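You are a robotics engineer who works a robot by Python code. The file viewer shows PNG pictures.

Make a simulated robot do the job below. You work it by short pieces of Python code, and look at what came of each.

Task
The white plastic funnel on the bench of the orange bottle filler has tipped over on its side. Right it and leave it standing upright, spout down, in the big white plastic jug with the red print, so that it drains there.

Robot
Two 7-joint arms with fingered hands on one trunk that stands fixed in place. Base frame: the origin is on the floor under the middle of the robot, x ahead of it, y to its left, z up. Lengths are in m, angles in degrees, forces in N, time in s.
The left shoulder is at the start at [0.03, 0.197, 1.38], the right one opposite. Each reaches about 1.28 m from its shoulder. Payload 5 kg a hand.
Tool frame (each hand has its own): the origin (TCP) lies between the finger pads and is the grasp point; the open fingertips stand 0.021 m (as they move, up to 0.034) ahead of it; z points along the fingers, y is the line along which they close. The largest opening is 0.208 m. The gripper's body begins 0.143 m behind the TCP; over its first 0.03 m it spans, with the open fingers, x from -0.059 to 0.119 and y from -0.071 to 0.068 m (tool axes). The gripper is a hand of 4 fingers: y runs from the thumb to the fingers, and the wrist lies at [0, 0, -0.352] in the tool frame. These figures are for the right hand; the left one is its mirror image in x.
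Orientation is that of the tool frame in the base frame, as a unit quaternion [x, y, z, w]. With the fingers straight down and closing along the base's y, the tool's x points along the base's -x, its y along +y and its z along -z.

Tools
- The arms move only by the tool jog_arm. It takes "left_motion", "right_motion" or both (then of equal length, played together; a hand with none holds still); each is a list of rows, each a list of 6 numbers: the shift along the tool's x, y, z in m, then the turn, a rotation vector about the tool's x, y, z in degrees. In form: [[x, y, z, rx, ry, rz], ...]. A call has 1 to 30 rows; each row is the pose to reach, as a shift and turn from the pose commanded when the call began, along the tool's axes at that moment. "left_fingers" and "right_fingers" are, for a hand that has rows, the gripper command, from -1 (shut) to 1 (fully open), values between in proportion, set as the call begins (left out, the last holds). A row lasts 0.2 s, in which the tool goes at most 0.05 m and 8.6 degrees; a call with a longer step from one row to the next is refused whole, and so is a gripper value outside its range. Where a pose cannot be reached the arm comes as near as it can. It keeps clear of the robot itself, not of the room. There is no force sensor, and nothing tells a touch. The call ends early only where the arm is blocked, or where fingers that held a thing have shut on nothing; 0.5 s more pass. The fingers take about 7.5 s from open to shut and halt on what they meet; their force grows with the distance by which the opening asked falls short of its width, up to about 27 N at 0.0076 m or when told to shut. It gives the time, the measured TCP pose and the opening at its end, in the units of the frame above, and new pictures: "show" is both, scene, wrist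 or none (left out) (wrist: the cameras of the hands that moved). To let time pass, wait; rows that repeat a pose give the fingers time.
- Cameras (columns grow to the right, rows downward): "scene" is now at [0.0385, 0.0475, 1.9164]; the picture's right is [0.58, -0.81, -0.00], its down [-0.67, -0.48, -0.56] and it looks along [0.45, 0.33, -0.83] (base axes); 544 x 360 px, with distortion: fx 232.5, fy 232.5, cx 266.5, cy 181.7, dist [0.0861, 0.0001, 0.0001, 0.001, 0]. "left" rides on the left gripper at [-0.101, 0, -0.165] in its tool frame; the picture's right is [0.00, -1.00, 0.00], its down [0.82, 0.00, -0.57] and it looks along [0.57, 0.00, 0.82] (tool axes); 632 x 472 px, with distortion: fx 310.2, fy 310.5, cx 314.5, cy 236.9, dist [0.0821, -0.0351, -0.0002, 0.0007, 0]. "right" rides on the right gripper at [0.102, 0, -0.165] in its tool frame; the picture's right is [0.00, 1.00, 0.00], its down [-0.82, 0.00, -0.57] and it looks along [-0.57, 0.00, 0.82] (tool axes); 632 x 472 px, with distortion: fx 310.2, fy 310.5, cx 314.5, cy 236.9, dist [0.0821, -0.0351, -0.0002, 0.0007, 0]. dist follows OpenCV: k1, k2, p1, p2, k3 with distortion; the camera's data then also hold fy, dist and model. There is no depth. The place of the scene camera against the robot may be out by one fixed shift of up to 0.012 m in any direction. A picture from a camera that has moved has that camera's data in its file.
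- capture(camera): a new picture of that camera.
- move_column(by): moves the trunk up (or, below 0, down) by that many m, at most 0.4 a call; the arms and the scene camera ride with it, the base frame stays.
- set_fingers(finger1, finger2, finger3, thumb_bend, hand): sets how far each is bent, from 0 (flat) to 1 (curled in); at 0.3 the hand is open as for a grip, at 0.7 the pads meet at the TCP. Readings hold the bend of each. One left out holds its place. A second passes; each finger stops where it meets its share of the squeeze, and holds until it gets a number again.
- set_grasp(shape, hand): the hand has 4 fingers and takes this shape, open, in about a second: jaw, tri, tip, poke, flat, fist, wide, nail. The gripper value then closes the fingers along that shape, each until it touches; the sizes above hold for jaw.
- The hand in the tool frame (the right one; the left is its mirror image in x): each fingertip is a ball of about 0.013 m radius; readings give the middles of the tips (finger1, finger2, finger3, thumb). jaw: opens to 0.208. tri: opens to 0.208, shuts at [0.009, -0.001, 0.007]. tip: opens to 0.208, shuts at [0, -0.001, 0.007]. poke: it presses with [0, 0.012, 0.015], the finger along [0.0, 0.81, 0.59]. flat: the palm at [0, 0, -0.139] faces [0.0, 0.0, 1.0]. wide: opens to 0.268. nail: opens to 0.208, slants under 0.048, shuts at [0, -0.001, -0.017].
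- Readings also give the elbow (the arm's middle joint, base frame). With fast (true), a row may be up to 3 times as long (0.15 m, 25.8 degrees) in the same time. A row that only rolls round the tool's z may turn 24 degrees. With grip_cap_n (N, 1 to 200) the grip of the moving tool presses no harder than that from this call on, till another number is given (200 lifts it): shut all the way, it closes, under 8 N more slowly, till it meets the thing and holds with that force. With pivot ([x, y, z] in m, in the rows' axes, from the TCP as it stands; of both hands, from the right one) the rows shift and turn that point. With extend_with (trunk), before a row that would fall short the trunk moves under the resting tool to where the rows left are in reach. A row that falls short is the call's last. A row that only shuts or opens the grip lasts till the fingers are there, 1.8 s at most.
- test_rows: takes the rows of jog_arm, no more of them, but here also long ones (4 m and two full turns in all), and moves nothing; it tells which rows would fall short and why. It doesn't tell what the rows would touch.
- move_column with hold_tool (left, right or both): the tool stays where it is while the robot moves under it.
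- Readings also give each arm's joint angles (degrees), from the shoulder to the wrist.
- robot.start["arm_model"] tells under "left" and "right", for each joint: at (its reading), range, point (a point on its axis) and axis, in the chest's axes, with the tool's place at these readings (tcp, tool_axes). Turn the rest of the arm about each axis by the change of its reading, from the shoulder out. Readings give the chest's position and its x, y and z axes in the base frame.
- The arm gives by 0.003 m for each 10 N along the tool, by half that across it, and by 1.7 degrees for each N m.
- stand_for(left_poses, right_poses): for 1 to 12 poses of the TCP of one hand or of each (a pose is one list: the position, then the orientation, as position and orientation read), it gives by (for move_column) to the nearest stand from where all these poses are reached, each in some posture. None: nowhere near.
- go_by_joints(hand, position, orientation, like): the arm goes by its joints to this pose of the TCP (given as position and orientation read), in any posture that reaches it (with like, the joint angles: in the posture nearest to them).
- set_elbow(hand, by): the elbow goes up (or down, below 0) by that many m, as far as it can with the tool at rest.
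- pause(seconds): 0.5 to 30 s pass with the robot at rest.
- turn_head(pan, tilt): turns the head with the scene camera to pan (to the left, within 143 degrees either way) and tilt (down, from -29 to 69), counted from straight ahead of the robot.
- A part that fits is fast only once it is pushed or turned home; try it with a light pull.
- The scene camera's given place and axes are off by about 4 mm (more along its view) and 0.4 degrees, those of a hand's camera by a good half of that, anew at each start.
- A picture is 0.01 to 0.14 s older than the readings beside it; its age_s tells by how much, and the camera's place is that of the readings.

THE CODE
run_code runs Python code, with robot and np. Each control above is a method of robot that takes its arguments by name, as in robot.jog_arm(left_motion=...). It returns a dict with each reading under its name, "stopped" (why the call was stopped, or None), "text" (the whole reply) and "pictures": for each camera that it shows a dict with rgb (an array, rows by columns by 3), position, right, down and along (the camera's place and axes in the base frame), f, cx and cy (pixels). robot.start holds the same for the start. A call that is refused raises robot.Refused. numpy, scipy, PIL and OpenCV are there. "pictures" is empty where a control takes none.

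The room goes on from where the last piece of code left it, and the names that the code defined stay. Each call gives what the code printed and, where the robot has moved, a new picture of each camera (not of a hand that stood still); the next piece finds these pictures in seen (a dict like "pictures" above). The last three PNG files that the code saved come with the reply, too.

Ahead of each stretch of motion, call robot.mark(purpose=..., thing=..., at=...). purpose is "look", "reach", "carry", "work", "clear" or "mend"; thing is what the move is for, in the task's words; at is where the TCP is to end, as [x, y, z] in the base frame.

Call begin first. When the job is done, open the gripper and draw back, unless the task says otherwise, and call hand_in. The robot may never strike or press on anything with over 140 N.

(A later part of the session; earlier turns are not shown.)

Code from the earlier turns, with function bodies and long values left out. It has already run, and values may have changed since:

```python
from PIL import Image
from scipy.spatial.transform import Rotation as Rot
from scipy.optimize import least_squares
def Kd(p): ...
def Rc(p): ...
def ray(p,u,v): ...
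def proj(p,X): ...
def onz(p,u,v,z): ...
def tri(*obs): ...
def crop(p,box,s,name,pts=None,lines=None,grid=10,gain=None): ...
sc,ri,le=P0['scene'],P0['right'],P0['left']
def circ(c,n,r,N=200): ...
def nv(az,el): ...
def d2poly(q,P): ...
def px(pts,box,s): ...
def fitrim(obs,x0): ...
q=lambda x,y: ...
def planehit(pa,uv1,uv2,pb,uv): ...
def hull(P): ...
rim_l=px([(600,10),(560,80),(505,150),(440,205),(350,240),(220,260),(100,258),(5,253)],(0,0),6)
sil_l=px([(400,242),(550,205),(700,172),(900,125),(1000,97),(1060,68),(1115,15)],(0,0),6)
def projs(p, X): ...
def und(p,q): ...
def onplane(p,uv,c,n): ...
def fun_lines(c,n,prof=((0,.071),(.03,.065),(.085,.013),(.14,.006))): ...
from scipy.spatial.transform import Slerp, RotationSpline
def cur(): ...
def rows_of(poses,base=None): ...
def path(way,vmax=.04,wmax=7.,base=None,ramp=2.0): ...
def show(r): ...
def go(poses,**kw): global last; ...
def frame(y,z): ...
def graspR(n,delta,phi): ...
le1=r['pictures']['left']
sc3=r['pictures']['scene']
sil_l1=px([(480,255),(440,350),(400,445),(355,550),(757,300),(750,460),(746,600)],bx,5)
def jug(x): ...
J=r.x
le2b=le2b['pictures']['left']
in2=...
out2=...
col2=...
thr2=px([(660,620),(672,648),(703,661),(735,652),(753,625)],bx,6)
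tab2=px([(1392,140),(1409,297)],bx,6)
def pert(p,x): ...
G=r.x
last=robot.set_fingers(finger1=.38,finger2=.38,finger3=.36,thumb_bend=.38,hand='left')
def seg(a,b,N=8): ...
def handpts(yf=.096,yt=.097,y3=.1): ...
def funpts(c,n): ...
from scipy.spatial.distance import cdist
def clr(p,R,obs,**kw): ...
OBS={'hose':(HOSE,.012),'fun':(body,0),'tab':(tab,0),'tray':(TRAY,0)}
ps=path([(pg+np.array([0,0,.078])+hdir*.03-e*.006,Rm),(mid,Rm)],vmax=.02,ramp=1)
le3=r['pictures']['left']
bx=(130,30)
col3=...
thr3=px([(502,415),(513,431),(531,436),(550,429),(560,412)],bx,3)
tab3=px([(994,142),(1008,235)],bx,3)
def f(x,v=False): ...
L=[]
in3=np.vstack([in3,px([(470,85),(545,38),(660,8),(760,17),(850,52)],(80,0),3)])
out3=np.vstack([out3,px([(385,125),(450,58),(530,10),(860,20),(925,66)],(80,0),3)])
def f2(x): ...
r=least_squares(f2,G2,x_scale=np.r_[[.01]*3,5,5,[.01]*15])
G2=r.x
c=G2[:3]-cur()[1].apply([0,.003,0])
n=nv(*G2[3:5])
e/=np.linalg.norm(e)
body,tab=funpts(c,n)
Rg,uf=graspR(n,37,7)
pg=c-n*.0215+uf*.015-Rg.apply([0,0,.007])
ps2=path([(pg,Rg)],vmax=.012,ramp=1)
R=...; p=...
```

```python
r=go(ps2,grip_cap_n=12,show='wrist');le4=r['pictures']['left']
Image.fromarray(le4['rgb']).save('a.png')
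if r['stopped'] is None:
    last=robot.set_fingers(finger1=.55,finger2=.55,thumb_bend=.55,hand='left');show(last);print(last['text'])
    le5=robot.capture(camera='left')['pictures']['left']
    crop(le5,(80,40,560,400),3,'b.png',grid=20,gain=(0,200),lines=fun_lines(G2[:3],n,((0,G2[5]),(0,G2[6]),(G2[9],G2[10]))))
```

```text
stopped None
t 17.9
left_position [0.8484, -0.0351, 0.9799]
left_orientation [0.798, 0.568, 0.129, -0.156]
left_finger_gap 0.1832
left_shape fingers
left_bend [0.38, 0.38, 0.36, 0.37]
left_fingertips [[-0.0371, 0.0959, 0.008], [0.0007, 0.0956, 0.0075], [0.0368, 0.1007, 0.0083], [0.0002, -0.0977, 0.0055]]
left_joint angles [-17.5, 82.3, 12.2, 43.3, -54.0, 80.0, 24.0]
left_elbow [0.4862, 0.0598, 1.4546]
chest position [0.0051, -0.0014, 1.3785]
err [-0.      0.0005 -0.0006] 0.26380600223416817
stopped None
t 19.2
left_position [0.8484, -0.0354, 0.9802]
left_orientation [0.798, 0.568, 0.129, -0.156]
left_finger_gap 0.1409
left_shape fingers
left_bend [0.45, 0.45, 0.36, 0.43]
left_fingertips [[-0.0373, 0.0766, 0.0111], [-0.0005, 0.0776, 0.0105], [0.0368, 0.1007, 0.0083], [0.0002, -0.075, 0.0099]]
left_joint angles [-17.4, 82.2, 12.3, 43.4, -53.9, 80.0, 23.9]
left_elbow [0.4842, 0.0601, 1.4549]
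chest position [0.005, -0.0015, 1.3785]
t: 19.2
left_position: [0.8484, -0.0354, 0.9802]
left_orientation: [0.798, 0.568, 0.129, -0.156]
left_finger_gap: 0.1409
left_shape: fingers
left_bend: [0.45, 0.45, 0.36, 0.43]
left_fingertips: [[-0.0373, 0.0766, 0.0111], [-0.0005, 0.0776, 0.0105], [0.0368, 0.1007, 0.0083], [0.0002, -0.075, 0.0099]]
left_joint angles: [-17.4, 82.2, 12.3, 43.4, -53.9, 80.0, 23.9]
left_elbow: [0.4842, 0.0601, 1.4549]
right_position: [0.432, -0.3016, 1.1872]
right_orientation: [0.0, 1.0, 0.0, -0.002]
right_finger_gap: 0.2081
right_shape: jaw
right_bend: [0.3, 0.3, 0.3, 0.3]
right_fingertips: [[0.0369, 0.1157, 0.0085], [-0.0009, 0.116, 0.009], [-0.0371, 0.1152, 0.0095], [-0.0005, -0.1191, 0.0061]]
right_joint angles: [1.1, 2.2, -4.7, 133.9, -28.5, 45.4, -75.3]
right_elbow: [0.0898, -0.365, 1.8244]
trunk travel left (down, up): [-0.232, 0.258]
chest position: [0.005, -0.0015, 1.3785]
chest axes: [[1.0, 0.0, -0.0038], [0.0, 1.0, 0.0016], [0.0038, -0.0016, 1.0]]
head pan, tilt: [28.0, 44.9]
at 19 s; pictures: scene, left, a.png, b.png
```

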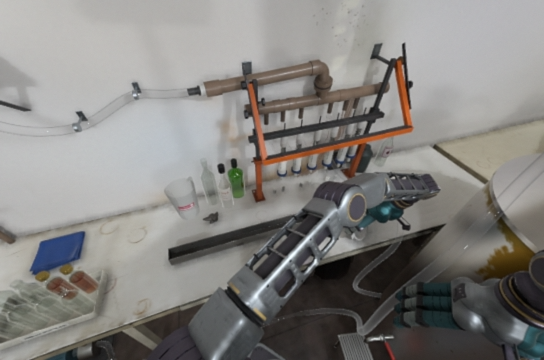

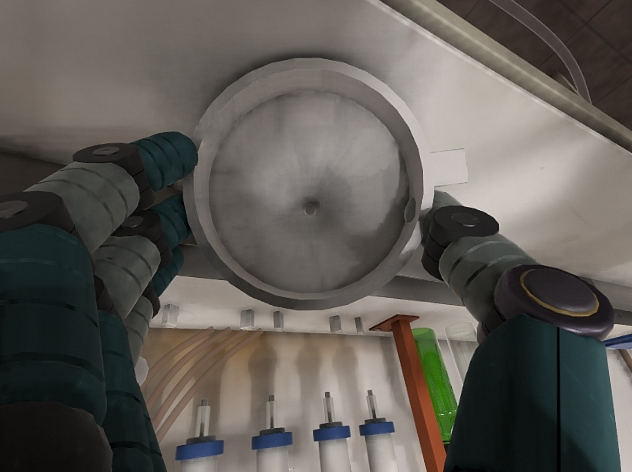

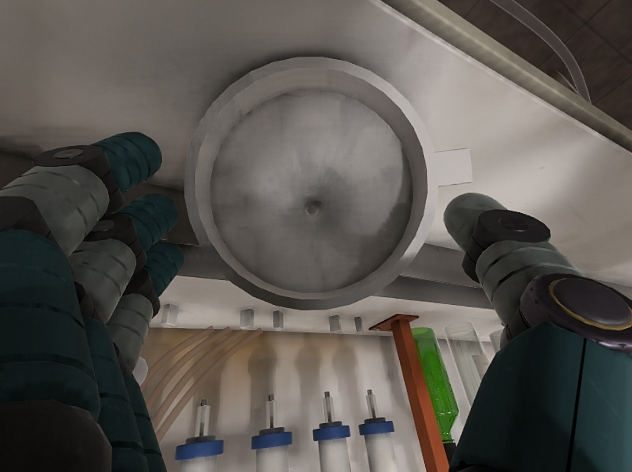

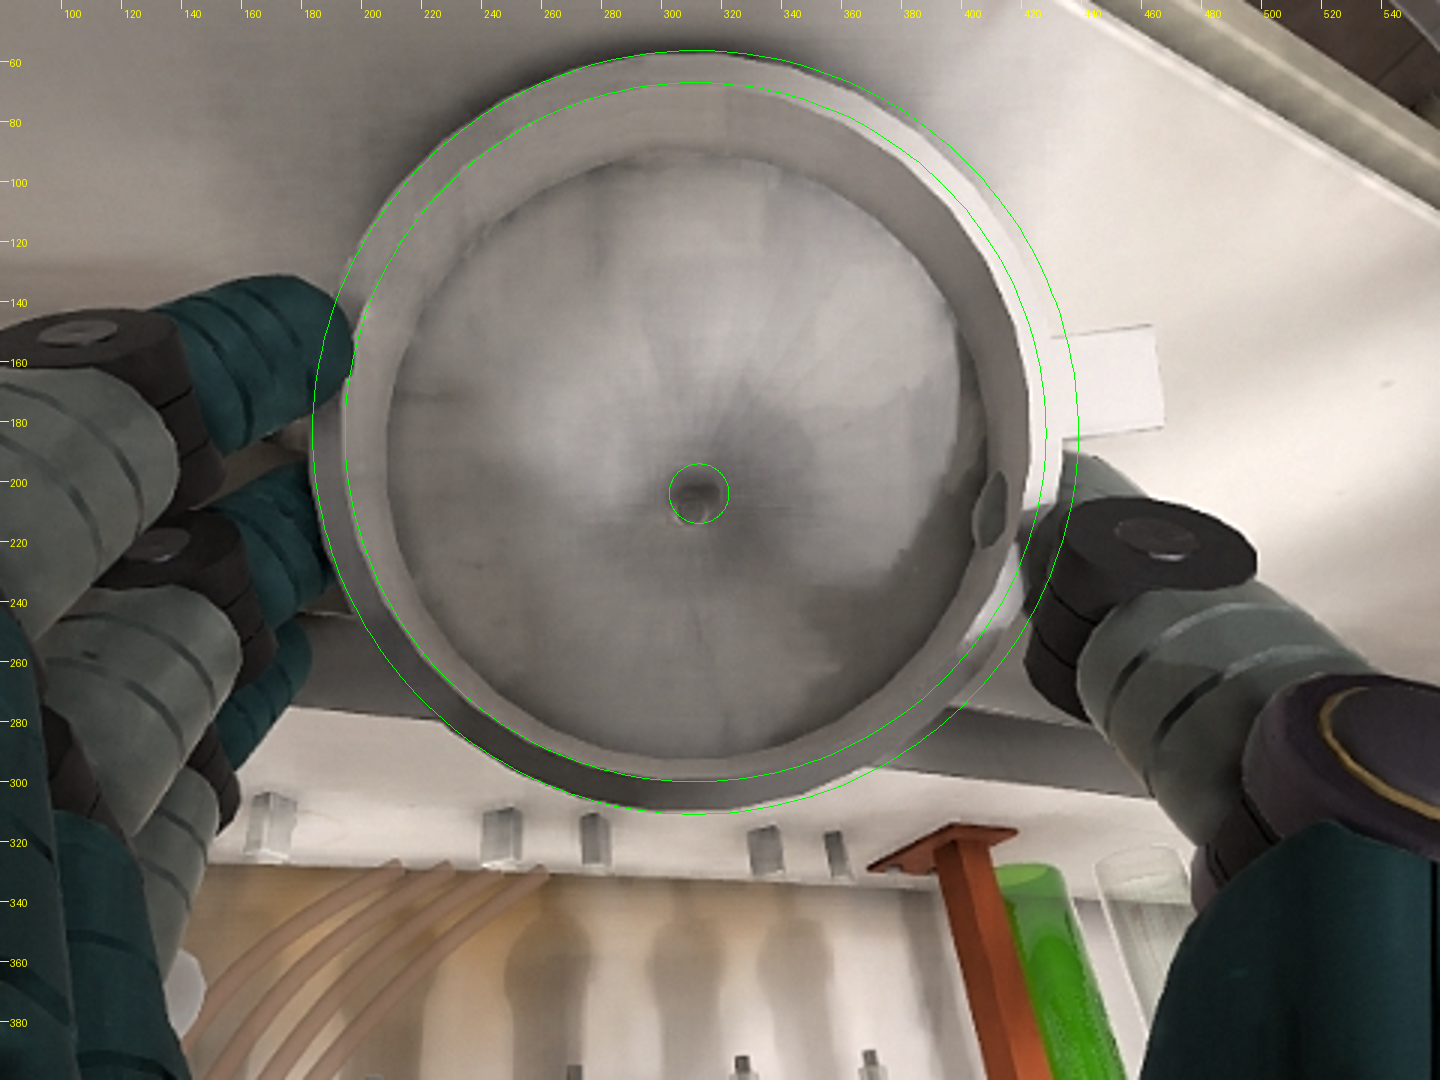

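```python
for uv in px([(345,258),(450,322),(760,490),(1100,695),(1340,840)],(130,250),5):
    X=onz(le1,*uv,.897);print('wall',X,(X[0]+X[1])/2**.5)
for uv in px([(290,32),(385,110),(320,176),(195,105)],(130,250),5): print('bottle base',onz(le1,*uv,.897))
print('bottle2',onz(le1,170,233,.897))
print('handle',tri((le1,183.5,380),(pert(sc3,G[17:23]),190,177.5)))
p,R=cur()
c_t=R.inv().apply(c-p)+[0,.002,0];n_t=R.inv().apply(n);print(c_t,n_t)
def placeR(psi):
    y=np.array([0,1.,0]);A=frame(y,n_t);return frame(nv(psi,0),[0,0,1])*A.inv()
JC=np.array([.555,.792,1.098])
for psi in (105,115):
    Rp=placeR(psi);pp=JC+[0,0,.03]-Rp.apply(c_t);sl=Slerp([0,1],Rot.concatenate([R,Rp]))
    print(psi,pp,np.degrees((R.inv()*Rp).magnitude()))
    for s in (0,.25,.5,.75,1): print(s,'w',sl(s).apply([0,0,-1]),'n',sl(s).apply(n_t),'y',sl(s).apply([0,1,0]))
    way=[(p+[-.03,.01,.05],R),(np.array([.68,.08,1.13]),sl(.15)),(np.array([.48,.33,1.22]),sl(.5)),(np.array([.46,.6,1.26]),sl(.9)),(pp+[0,0,.14],Rp),(pp,Rp)]
    print(robot.test_rows(left_motion=rows_of(way))['text'])
```

```text
wall [0.6822 0.8124 0.897 ] 1.0568076541253981
wall [0.6438 0.853  0.897 ] 1.0584081216873873
wall [0.5111 0.9733 0.897 ] 1.0496325049035526
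wall [0.3314 1.1506 0.897 ] 1.0479104070103684
wall [0.1768 1.3011 0.897 ] 1.045024945937817
bottle base [0.6785 0.688  0.897 ]
bottle base [0.6496 0.7278 0.897 ]
bottle base [0.6829 0.7641 0.897 ]
bottle base [0.7238 0.7255 0.897 ]
bottle2 [0.698  0.6347 0.897 ]
handle (array([0.6509, 0.8162, 1.0709]), [0.002, 0.002])
[-0.025   0.0021 -0.0015] [-0.6011  0.0044 -0.7992]
105 [0.5371 0.7851 1.1118] 133.7799363675819
0 w [-0.0287 -0.3954  0.9181] n [-0.2121 -0.8378  0.5031] y [ 0.9464 -0.3064 -0.1024]
0.25 w [-0.103  -0.2266  0.9685] n [ 0.0483 -0.7553  0.6536] y [0.9722 0.1828 0.1462]
0.5 w [-0.2546 -0.1102  0.9607] n [ 0.1935 -0.5363  0.8216] y [0.7113 0.6517 0.2633]
0.75 w [-0.4332 -0.0849  0.8973] n [ 0.1754 -0.2533  0.9514] y [0.25   0.9452 0.2102]
1 w [-0.5797 -0.159   0.7992] n [-0.  0.  1.] y [-0.2588  0.9659  0.0044]
every row is in reach
left fingertips at the last pose, as now bent (base frame): [[0.55, 0.868, 1.123], [0.521, 0.861, 1.101], [0.485, 0.876, 1.08], [0.56, 0.714, 1.101]]
115 [0.5386 0.7821 1.1118] 142.23419851738132
0 w [-0.0287 -0.3954  0.9181] n [-0.2121 -0.8378  0.5031] y [ 0.9464 -0.3064 -0.1024]
0.25 w [-0.1105 -0.246   0.963 ] n [ 0.0679 -0.763   0.6428] y [0.9612 0.22   0.1665]
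0.5 w [-0.2621 -0.1568  0.9522] n [ 0.224  -0.5385  0.8123] y [0.6465 0.704  0.2938]
0.75 w [-0.4268 -0.1611  0.8899] n [ 0.1982 -0.2481  0.9482] y [0.1198 0.9653 0.2321]
1 w [-0.5432 -0.2572  0.7992] n [-0.  0.  1.] y [-0.4226  0.9063  0.0044]
every row is in reach
left fingertips at the last pose, as now bent (base frame): [[0.536, 0.866, 1.123], [0.509, 0.855, 1.101], [0.472, 0.863, 1.08], [0.574, 0.716, 1.101]]
at 19 s; pictures: scene
```

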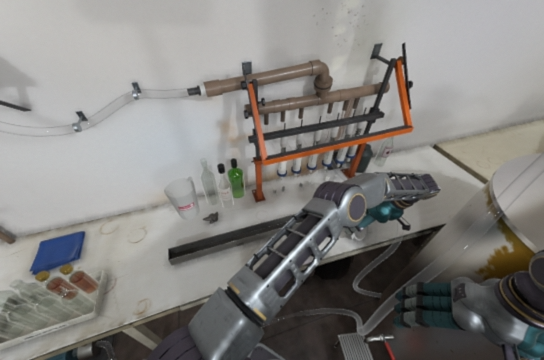

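```python
Rp=placeR(115);pp=JC+[0,0,.027]-Rp.apply(c_t)
robot.mark(purpose="carry",thing="white plastic funnel",at=[float(v) for v in pp])
p,R=cur();sl=Slerp([0,1],Rot.concatenate([R,Rp]))
ps=path([(p+[-.015,.002,.025],R),(p+[-.085,.025,.09],sl(.03))],vmax=.025,ramp=3)
for a,b in ps: print(a,clr(a,b,{'hose':OBS['hose']},yf=.078,yt=.075))
r=go(ps,show='both');le6=r['pictures']['left']
p,R=cur()
crop(le6,(80,40,560,400),3,'b.png',grid=20,gain=(0,200),lines=fun_lines(p+R.apply(c_t+[0,.003,0]),R.apply(n_t),((0,G2[5]),(0,G2[6]),(G2[9],G2[10]))))
```

```text
[ 0.8458 -0.0351  0.9849] {'hose': (0.0224, 'f1')}
[ 0.8405 -0.0345  0.9941] {'hose': (0.0251, 'f1')}
[ 0.8318 -0.0331  1.0075] {'hose': (0.0299, 'f1')}
[ 0.8185 -0.0297  1.0238] {'hose': (0.0427, 'f1')}
[ 0.8036 -0.0251  1.0383] {'hose': (0.0596, 'f1')}
[ 0.7878 -0.0195  1.0516] {'hose': (0.0759, 'f1')}
[ 0.7757 -0.015   1.061 ] {'hose': (0.0887, 'f1')}
[ 0.7675 -0.0119  1.0672] {'hose': (0.0972, 'f1')}
[ 0.7634 -0.0104  1.0702] {'hose': (0.1016, 'f1')}
stopped None
t 21.4
left_position [0.7622, -0.0112, 1.0714]
left_orientation [0.779, 0.598, 0.131, -0.139]
left_finger_gap 0.1399
left_shape fingers
left_bend [0.45, 0.45, 0.36, 0.44]
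left_fingertips [[-0.0373, 0.0766, 0.0111], [-0.0005, 0.0776, 0.0105], [0.0368, 0.1007, 0.0083], [-0.0001, -0.0739, 0.0096]]
left_joint angles [-16.5, 62.6, 13.7, 73.2, -53.3, 74.6, 38.4]
left_elbow [0.4505, 0.1317, 1.5992]
chest position [0.0045, -0.0018, 1.3765]
err [-0.0012 -0.0008  0.0012] 0.359415280518541
at 21 s; pictures: scene, left, b.png
```

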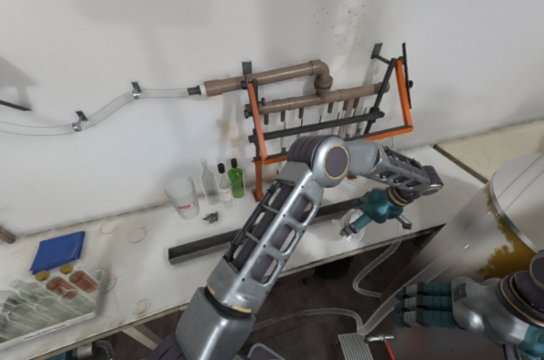

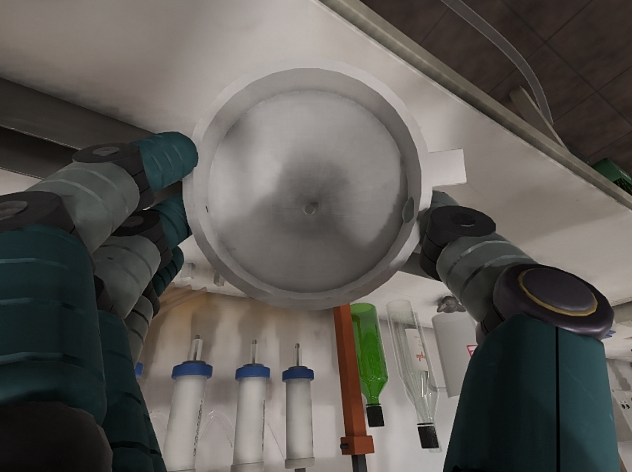

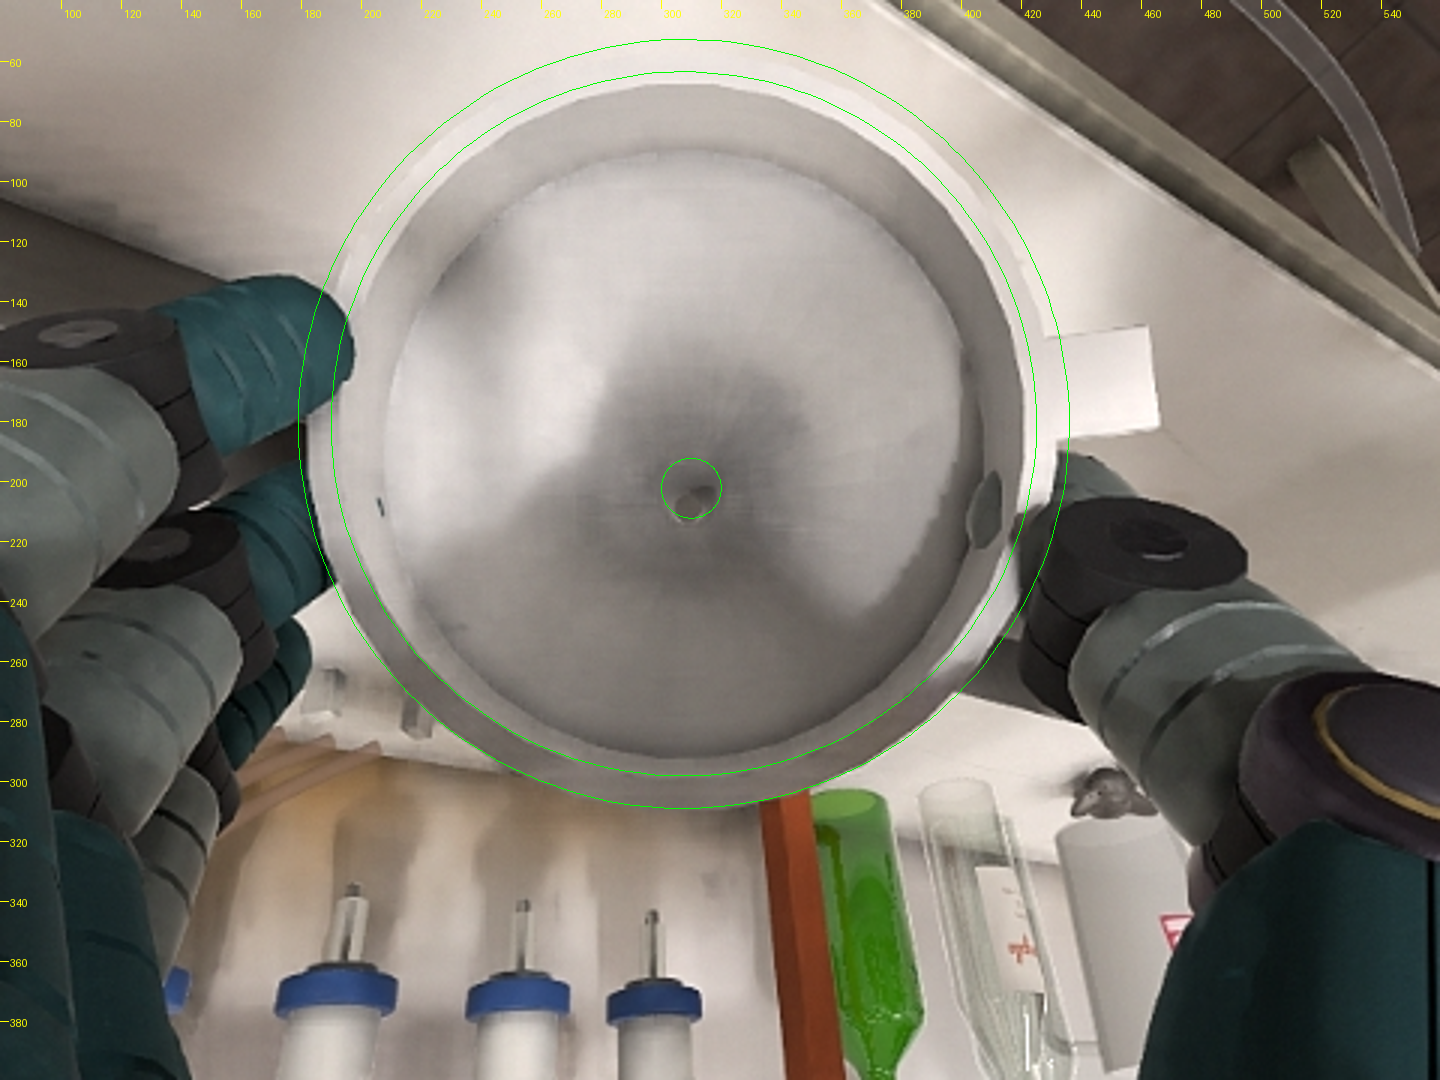

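```python
p,R=cur();sl=Slerp([0,1],Rot.concatenate([R,Rp]))
atc=lambda X,R:(np.array(X)-R.apply(c_t),R)
ps=path([atc((.60,.10,1.15),sl(.33)),atc((.485,.30,1.23),sl(.69)),atc((.485,.51,1.27),Rp)],vmax=.035,wmax=7,ramp=3);print(len(ps))
HANDLE=np.vstack([seg([.653,.37,1.355],[1.107,-.09,1.365],60),seg([.653,.37,1.355],[.805,.508,1.57],30)])
print(min(clr(a,b,{'h':(HANDLE,.015)},yf=.078,yt=.075)['h'] for a,b in ps))
t=robot.test_rows(left_motion=rows_of(ps))['text'];print(t)
if t.startswith('every row'):
    r=go(ps,show='both');le7=r['pictures']['left'];sc7=r['pictures']['scene']
    crop(le7,(0,0,260,160),6,'a.png',grid=10,gain=(60,230))
    crop(sc7,(120,100,300,260),7,'b.png',grid=10)
```

```text
23
(0.1221, 'f1')
left hand would fall short: row 16, 17, 18, 19 (row 16: joint 4 at its end (1 is at the shoulder); short by 0.033 m and 7.0 degrees; another posture of the arm reaches the last pose; with extend_with the robot looks for a place from which the rows are in reach)
left fingertips at the last pose, as now bent (base frame): [[0.47, 0.585, 1.268], [0.442, 0.574, 1.246], [0.405, 0.582, 1.225], [0.506, 0.436, 1.245]]
at 21 s; pictures: scene
```

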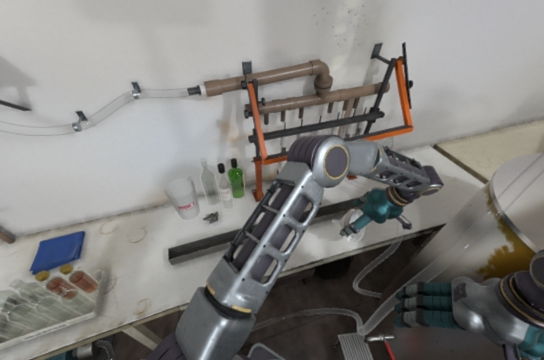

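```python
p,R=cur()
def camat(pn,Rn):
    q=dict(le6);D=Rn*R.inv();q['position']=pn+D.apply(le6['position']-p)
    for k in('right','down','along'):q[k]=D.apply(le6[k])
    return q
SH=np.array([.03,.197,1.38])
for X,s in (((.5,.58,1.26),1),((.5,.58,1.26),.9),((.48,.58,1.26),.9),((.46,.6,1.26),.9),((.49,.55,1.26),.85),((.47,.58,1.26),.85),((.45,.62,1.26),.85)):
    a,b=atc(X,sl(s));uv=proj(camat(a,b),circ(JC,[0,0,1],.066,30))
    ps=path([atc((.63,.12,1.13),sl(.22)),atc((.52,.33,1.2),sl(.5)),(a,b)],vmax=.035,wmax=7,ramp=3)
    print(X,s,uv.min(0),uv.max(0),len(ps),'reach',min(np.linalg.norm(a-b.apply([0,0,.352])-SH) for a,b in ps),min(clr(a,b,{'h':(HANDLE,.015)},yf=.078,yt=.075)['h'] for a,b in ps))
```

```text
(0.5, 0.58, 1.26) 1 [94.328  20.7316] [219.4124 143.8527] 27 reach 0.39648326677697493 (0.0773, 'f1')
(0.5, 0.58, 1.26) 0.9 [99.5589 48.4941] [213.7534 170.8458] 25 reach 0.40349643759413456 (0.0774, 'f1')
(0.48, 0.58, 1.26) 0.9 [102.6803  29.5147] [217.3428 153.2227] 25 reach 0.39952668577484945 (0.0773, 'f1')
(0.46, 0.6, 1.26) 0.9 [122.6322  13.852 ] [238.5107 139.3774] 25 reach 0.39784036522069705 (0.0774, 'f1')
(0.49, 0.55, 1.26) 0.85 [80.7755 50.4823] [188.3938 171.525 ] 24 reach 0.40204891981187435 (0.0773, 'f1')
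(0.47, 0.58, 1.26) 0.85 [105.2424  32.9444] [215.338  156.8838] 24 reach 0.4012622579348731 (0.0778, 'f1')
(0.45, 0.62, 1.26) 0.85 [138.614   15.1768] [252.0382 142.7583] 25 reach 0.4006953429333646 (0.0776, 'f3')
at 21 s; pictures: none, as the robot has not moved
```

```python
ps=path([atc((.63,.12,1.13),sl(.23)),atc((.518,.33,1.2),sl(.53)),atc((.485,.56,1.26),sl(.9))],vmax=.035,wmax=7,ramp=3);print(len(ps))
print(min(clr(a,b,{'h':(HANDLE,.015)},yf=.078,yt=.075)['h'] for a,b in ps))
t=robot.test_rows(left_motion=rows_of(ps))['text'];print(t)
if t.startswith('every row'):
    r=go(ps,show='both');le7=r['pictures']['left'];sc7=r['pictures']['scene']
    crop(le7,(50,0,290,170),6,'a.png',grid=10,gain=(60,220))
    crop(sc7,(120,100,300,260),7,'b.png',grid=10)
```

```text
24
(0.0812, 'f1')
every row is in reach
left fingertips at the last pose, as now bent (base frame): [[0.485, 0.637, 1.264], [0.454, 0.633, 1.245], [0.417, 0.65, 1.229], [0.488, 0.486, 1.229]]
stopped None
t 27.4
left_position [0.4677, 0.556, 1.244]
left_orientation [-0.093, 0.954, 0.084, 0.271]
left_finger_gap 0.1399
left_shape fingers
left_bend [0.45, 0.45, 0.36, 0.44]
left_fingertips [[-0.0373, 0.0766, 0.0111], [-0.0005, 0.0776, 0.0105], [0.0368, 0.1007, 0.0083], [-0.0001, -0.0739, 0.0096]]
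left_joint angles [15.1, -11.8, -21.4, 137.4, -43.5, 12.5, 97.1]
left_elbow [-0.0315, 0.3615, 1.8253]
chest position [0.0026, 0.0004, 1.3789]
err [ 0.0022  0.001  -0.0011] 0.410104671294443
at 27 s; pictures: scene, left, a.png, b.png
```

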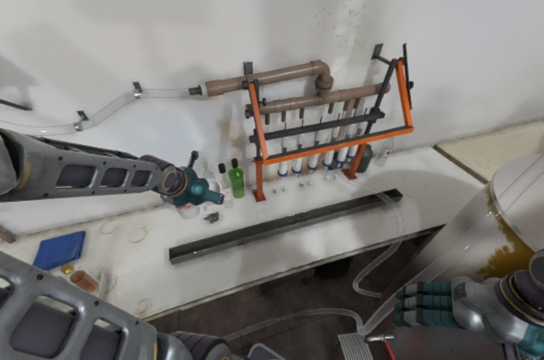

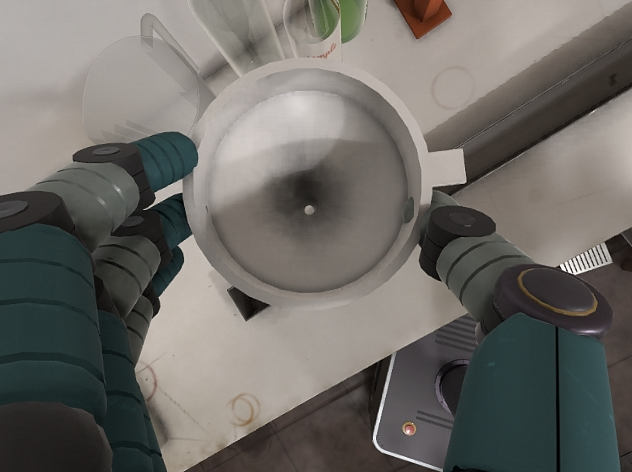

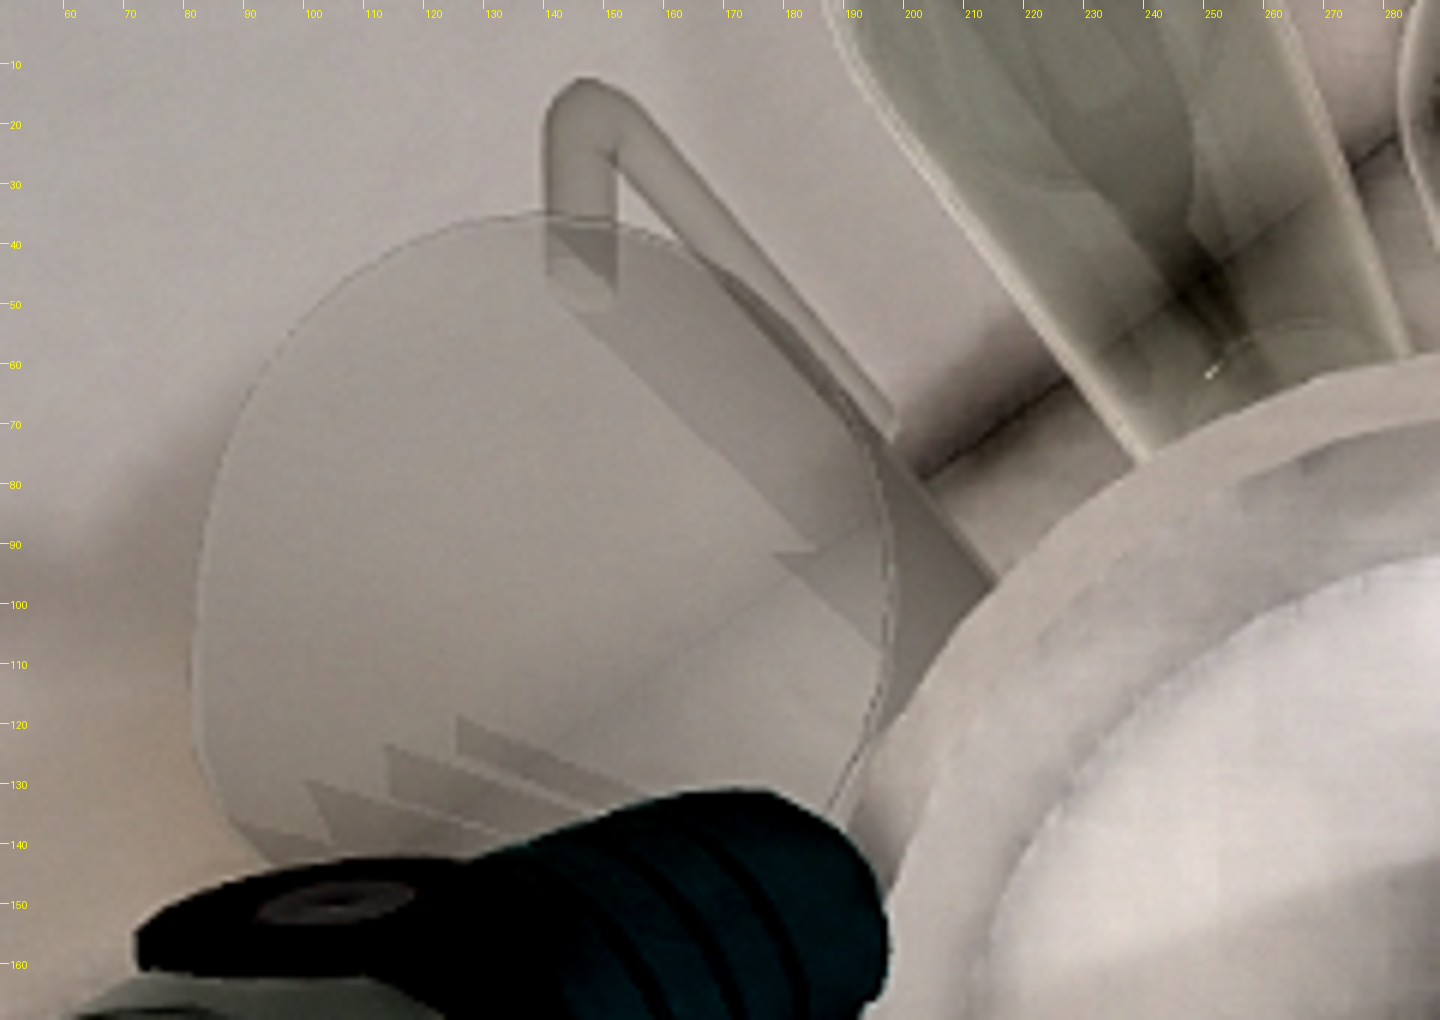

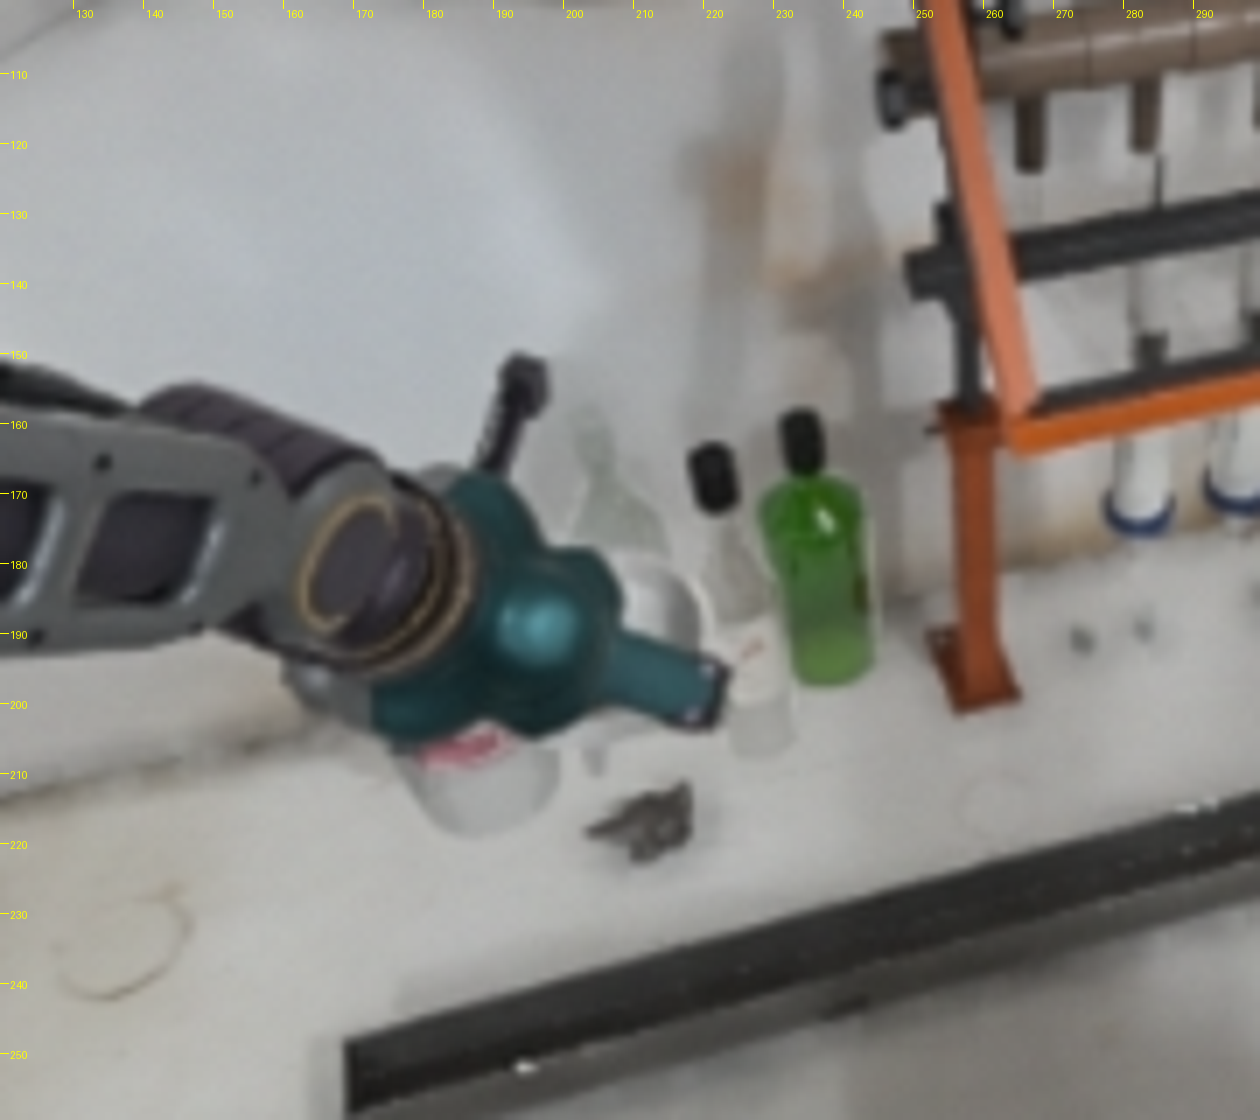

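```python
rim7=px([(245,400),(290,335),(350,278),(420,238),(490,218),(560,214),(640,228),(720,264),(780,315),(840,392),(878,470),(896,560),(894,650),(875,730),(840,800)],(50,0),6)
for uv in px([(215,480),(198,580),(191,680),(200,775),(232,828),(275,865)],(50,0),6).tolist()+rim7[::2].tolist():
    X=onz(le7,*uv,1.098)-JC;print(round(np.degrees(np.arctan2(X[1],X[0]))),round(np.hypot(*X[:2]),4),end=' | ')
print()
rim1=px([(262,785),(300,752),(360,725),(430,710),(510,706),(600,716),(680,738),(750,778),(800,826),(238,880),(270,935),(330,983),(400,1014),(480,1033)],(160,260),7)
base1=px([(506,200),(530,155),(580,122),(660,106),(740,122),(810,168),(850,235),(838,290),(800,328),(745,347),(580,322),(528,275)],(160,260),7)
def mount(p,x):
    M=Rc(p).T;return pert(p,np.r_[M@x[:3],M@x[3:6]])
def fj(x,v=False):
    B,T=jug(x);A=np.vstack([B,T]);m=x[6:12]
    a,b,d=pert(mount(le,m),x[12:18]),pert(mount(le1,m),x[18:24]),pert(mount(le7,m),x[24:30])
    L=[d2poly(und(a,rim_l[:4]),projs(a,T)),d2poly(und(a,sil_l[2:]),hull(projs(a,A))),d2poly(und(b,rim1),projs(b,T)),d2poly(und(b,base1),projs(b,B)),d2poly(und(b,sil_l1),hull(projs(b,A))),d2poly(und(d,rim7),projs(d,T))]
    X=x[30:33];L.append(np.r_[proj(a,X)[0]-(281,208),proj(b,X)[0]-(399,262),proj(d,X)[0]-(245.5,321)]*.7)
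    if v:print([round(float(np.sqrt(np.mean(np.square(l)))),2) for l in L])
    return np.concatenate(L+[(m-[.0025,0,0,0,0,0])/np.r_[.0015,.002,.003,[.004]*3]*.5,x[12:30]/np.tile([.0007]*3+[.002]*3,3)*.5,[(x[5]-.899)/.002*.5]])
r=least_squares(fj,np.r_[J,np.zeros(24),.2823,.6581,.9476],x_scale=.01);print(r.x);fj(r.x,True);J2=r.x
print('sd',np.sqrt(np.diag(np.linalg.inv(r.jac.T@r.jac)))[:6]*.5)
crop(mount(le7,J2[6:12]),(50,0,290,170),6,'a.png',grid=10,gain=(60,220),lines=jug(J2))
crop(le7,(170,45,480,325),4,'b.png',grid=20,gain=(40,220))
```

```text
87 0.0644 | 103 0.066 | 118 0.0706 | 131 0.0761 | 139 0.0763 | 147 0.0745 | 73 0.0639 | 45 0.0629 | 19 0.0629 | -7 0.0638 | -35 0.0651 | -63 0.0676 | -89 0.069 | -113 0.0699 | 
[ 0.5531  0.7867  0.0525  0.066   1.0992  0.8983  0.0025 -0.0005  0.0021  0.0018 -0.0014 -0.0005 -0.0002 -0.0006 -0.0004 -0.0006 -0.0017 -0.0011  0.
 -0.      0.0005  0.0022 -0.0004  0.0001  0.0002  0.0006 -0.      0.0002 -0.0011  0.001   0.2828  0.6563  0.9481]
[0.43, 0.46, 0.25, 0.42, 0.29, 0.23, 0.35]
sd [0.0016 0.0019 0.0004 0.0004 0.0015 0.0019]
at 27 s; pictures: a.png, b.png
```

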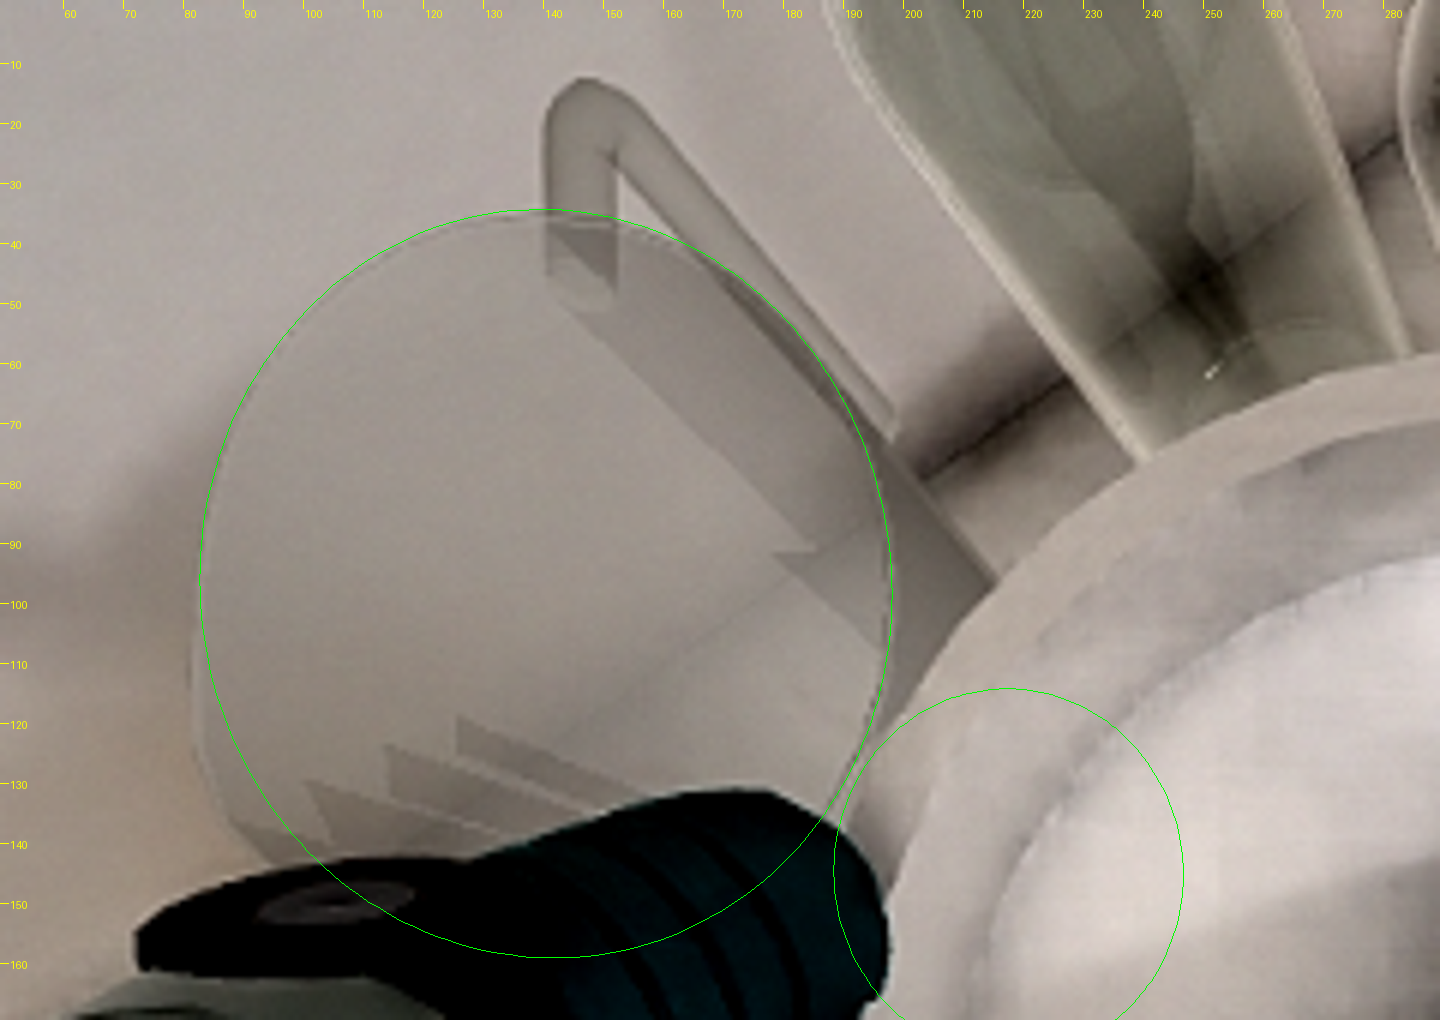

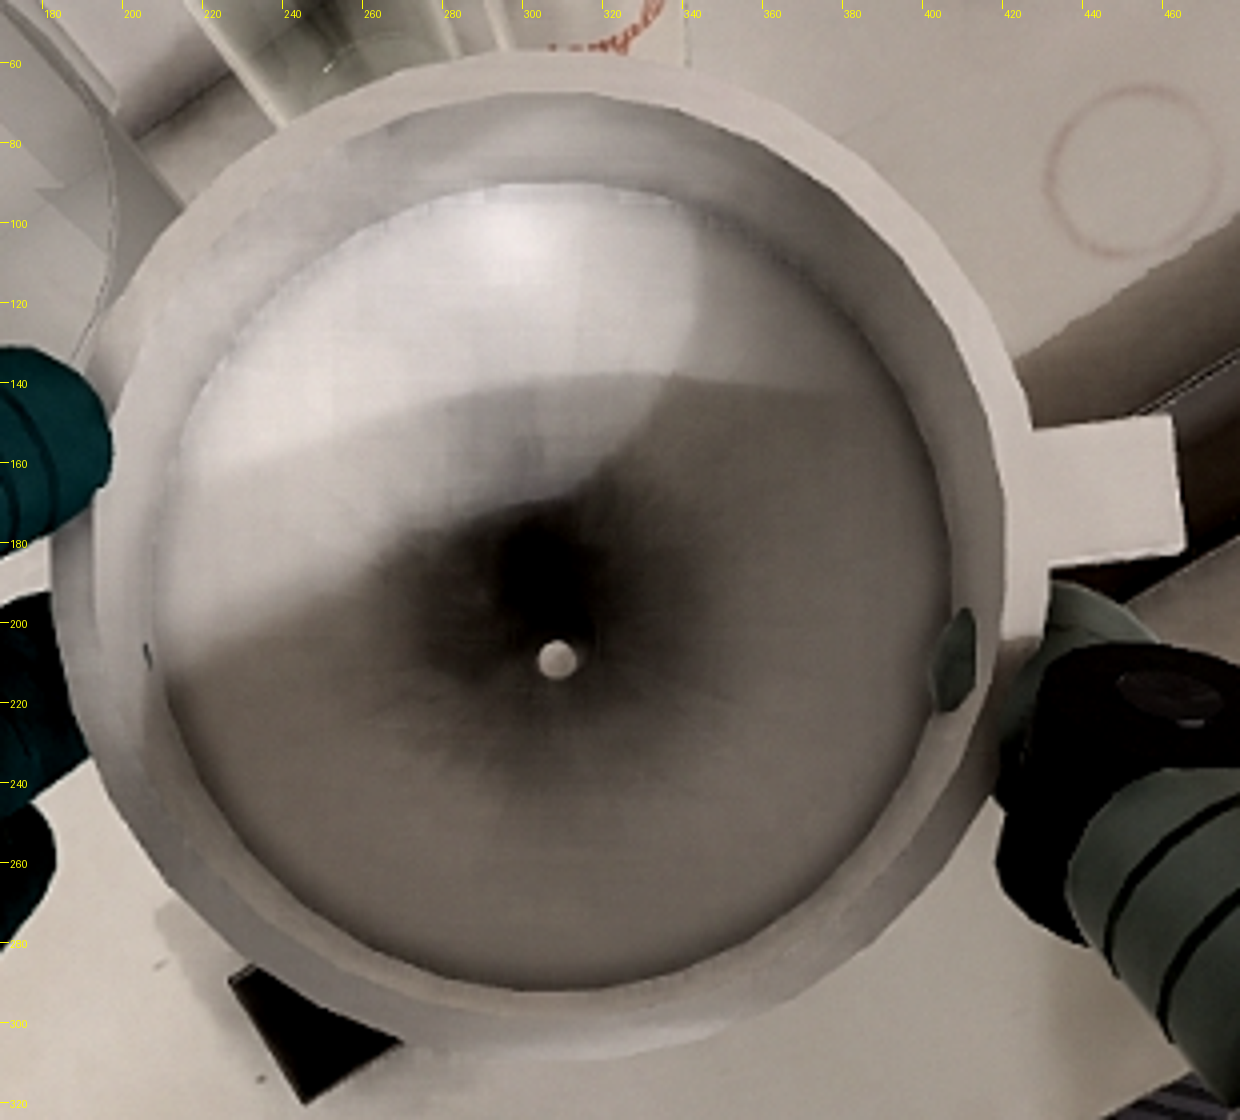

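```python
bx=(170,45)
in7=px([(490,95),(590,93),(685,110),(770,146),(845,197),(905,260),(955,335),(988,415),(1003,500),(1003,585),(960,755),(900,855),(800,945),(680,1003),(560,1018),(440,1000),(330,952),(230,880),(160,785),(97,600),(94,520),(350,143)],bx,4)
out7=px([(180,212),(280,130),(400,72),(560,48),(720,78),(830,140),(920,220),(985,315),(1030,420),(1050,580),(955,855),(875,942),(400,1038),(255,962),(165,882),(92,755),(55,620)],bx,4)
col7=px([(560,180),(690,203),(790,262),(875,350),(930,455),(951,560),(890,795),(800,900),(690,968),(560,993),(440,972),(330,915),(235,822),(170,700),(153,570),(190,400),(270,295),(390,215)],bx,4)
tip7=px([(557,660)],bx,4)
cam=mount(le7,J2[6:12]);p,R=cur()
def ff(x,v=False):
    cc=p+R.apply(x[:3]);nn=R.apply([x[3],x[4],-np.sqrt(1-x[3]**2-x[4]**2)])
    L=[d2poly(in7,proj(cam,circ(cc,nn,.066))),d2poly(out7,proj(cam,circ(cc,nn,.072))),d2poly(col7,proj(cam,circ(cc-nn*x[5],nn,.0655))),(proj(cam,cc-nn*.135)-tip7).ravel()*2]
    if v:print([round(float(np.sqrt(np.mean(np.square(l)))),2) for l in L])
    return np.concatenate(L)
r=least_squares(ff,np.r_[c_t,n_t[:2],.025],x_scale=.01);print(r.x,c_t,n_t);ff(r.x,True)
c_t=r.x[:3];n_t=np.r_[r.x[3:5],-np.sqrt(1-r.x[3]**2-r.x[4]**2)]
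JC=np.array([J2[0],J2[1],J2[4]])
az=np.radians(np.arange(0,360,2.));rr=.066+.014*np.exp(-((np.degrees(az)-133)/20)**2)
JR=np.vstack([np.c_[JC[0]+(rr-k*.3*(rr>.067))*np.cos(az),JC[1]+(rr-k*.3*(rr>.067))*np.sin(az),np.full(len(az),JC[2]-k)] for k in (0,.01,.02)])
for psi in (95,100,105,115):
    Rp=placeR(psi);pp=JC+[0,0,.03]-Rp.apply(c_t);print(psi,pp)
    for t in last['left_fingertips']:
        X=pp+Rp.apply(t);D=X-JC;print('   az %.0f r %.4f dz %.4f clear %.4f d %.3f'%(np.degrees(np.arctan2(D[1],D[0])),np.hypot(*D[:2]),D[2],cdist([X],JR).min()-.013,(X[0]+X[1])/2**.5))
for uv in px([(925,475),(1060,385),(1395,135)],(50,0),6):
    X=onz(cam,*uv,.899);print('wall',(X[0]+X[1])/2**.5)
```

```text
[-0.0226  0.0002  0.0035 -0.5849 -0.0151  0.024 ] [-0.025   0.0021 -0.0015] [-0.6011  0.0044 -0.7992]
[0.92, 0.73, 0.83, 0.62]
95 [0.5328 0.7845 1.1188]
   az 83 r 0.0781 dz 0.0313 clear 0.0206 d 1.009
   az 105 r 0.0783 dz 0.0102 clear 0.0013 d 0.986
   az 119 r 0.1097 dz -0.0102 clear 0.0216 d 0.977
   az -96 r 0.0758 dz 0.0130 clear 0.0033 d 0.888
100 [0.5331 0.7828 1.1188]
   az 88 r 0.0781 dz 0.0313 clear 0.0205 d 1.005
   az 110 r 0.0783 dz 0.0102 clear -0.0000 d 0.980
   az 124 r 0.1097 dz -0.0102 clear 0.0197 d 0.967
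   az -91 r 0.0758 dz 0.0130 clear 0.0033 d 0.893
105 [0.5335 0.781  1.1188]
   az 93 r 0.0781 dz 0.0313 clear 0.0205 d 1.000
   az 115 r 0.0783 dz 0.0102 clear -0.0013 d 0.974
   az 129 r 0.1097 dz -0.0102 clear 0.0187 d 0.958
   az -86 r 0.0758 dz 0.0130 clear 0.0033 d 0.897
115 [0.5348 0.7777 1.1188]
   az 103 r 0.0781 dz 0.0313 clear 0.0200 d 0.989
   az 125 r 0.0783 dz 0.0102 clear -0.0027 d 0.961
   az 139 r 0.1097 dz -0.0102 clear 0.0191 d 0.939
   az -76 r 0.0758 dz 0.0130 clear 0.0033 d 0.908
wall 1.0535866995421512
wall 1.0517962675866097
wall 1.0523341405612499
at 27 s; pictures: none, as the robot has not moved
```

```python
Rp=placeR(101);pp=JC+[0,0,.031]-Rp.apply(c_t)
robot.mark(purpose="carry",thing="white plastic funnel into the big white jug",at=[float(v) for v in pp])
p,R=cur();s2=Slerp([0,1],Rot.concatenate([R,Rp]))
ps=path([atc((.522,.685,1.28),s2(.7)),atc(JC+[-.005,-.017,.16],Rp),atc(JC+[0,0,.105],Rp),atc(JC+[0,0,.075],Rp),atc(JC+[0,0,.045],Rp)],vmax=.026,ramp=3);print(len(ps))
for a,b in ps:
    cc=a+b.apply(c_t);nn=b.apply(n_t)
    FP=np.vstack(fun_lines(cc,nn,[(h,np.interp(h,[0,.026,.083,.137],[.068,.068,.01,.006])) for h in np.linspace(.01,.137,30)]))
    print(cc,round(cdist(FP,JR).min(),4))
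t=robot.test_rows(left_motion=rows_of(ps))['text'];print(t)
if t.startswith('every row'):
    r=go(ps,show='both');le8=r['pictures']['left'];sc8=r['pictures']['scene']
    p,R=cur();print('funnel',p+R.apply(c_t)-JC,R.apply(n_t))
    crop(mount(le8,J2[6:12]),(130,0,500,340),3,'a.png',grid=20,gain=(40,220),lines=jug(J2))
    crop(sc8,(130,130,250,240),9,'b.png',grid=10)
```

```text
17
[0.4897 0.5657 1.2549] 0.1491
[0.4927 0.5772 1.2583] 0.1386
[0.4971 0.5945 1.2632] 0.1231
[0.5032 0.6177 1.2692] 0.103
[0.5095 0.6411 1.2742] 0.0839
[0.5161 0.6646 1.2779] 0.0664
[0.5229 0.6882 1.2802] 0.0523
[0.5301 0.7118 1.2807] 0.0448
[0.5373 0.7352 1.278 ] 0.0424
[0.5442 0.7572 1.2697] 0.0447
[0.5494 0.7741 1.2529] 0.0498
[0.552  0.7831 1.2302] 0.0556
[0.553  0.7866 1.2059] 0.0544
[0.5531 0.7868 1.1812] 0.0384
[0.553  0.7866 1.1627] 0.0253
[0.553  0.7866 1.1504] 0.0166
[0.5531 0.7867 1.1442] 0.0121
every row is in reach
left fingertips at the last pose, as now bent (base frame): [[0.553, 0.864, 1.147], [0.523, 0.859, 1.125], [0.488, 0.876, 1.105], [0.552, 0.71, 1.129]]
stopped None
t 31.9
left_position [0.5324, 0.7824, 1.1349]
left_orientation [-0.096, 0.946, 0.022, 0.309]
left_finger_gap 0.1396
left_shape fingers
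left_bend [0.45, 0.45, 0.36, 0.44]
left_fingertips [[-0.0373, 0.0766, 0.0111], [-0.0005, 0.0776, 0.0105], [0.0368, 0.1007, 0.0083], [-0.0001, -0.0739, 0.0096]]
left_joint angles [-76.5, -28.2, -122.9, 106.0, -19.6, 17.1, 52.9]
left_elbow [0.0083, 0.5739, 1.68]
chest position [0.0031, 0.0025, 1.3781]
err [-0.0008 -0.      0.0011] 0.410383006793455
funnel [-0.0008  0.0001  0.0462] [-0.0053  0.0016  1.    ]
at 32 s; pictures: scene, left, a.png, b.png
```

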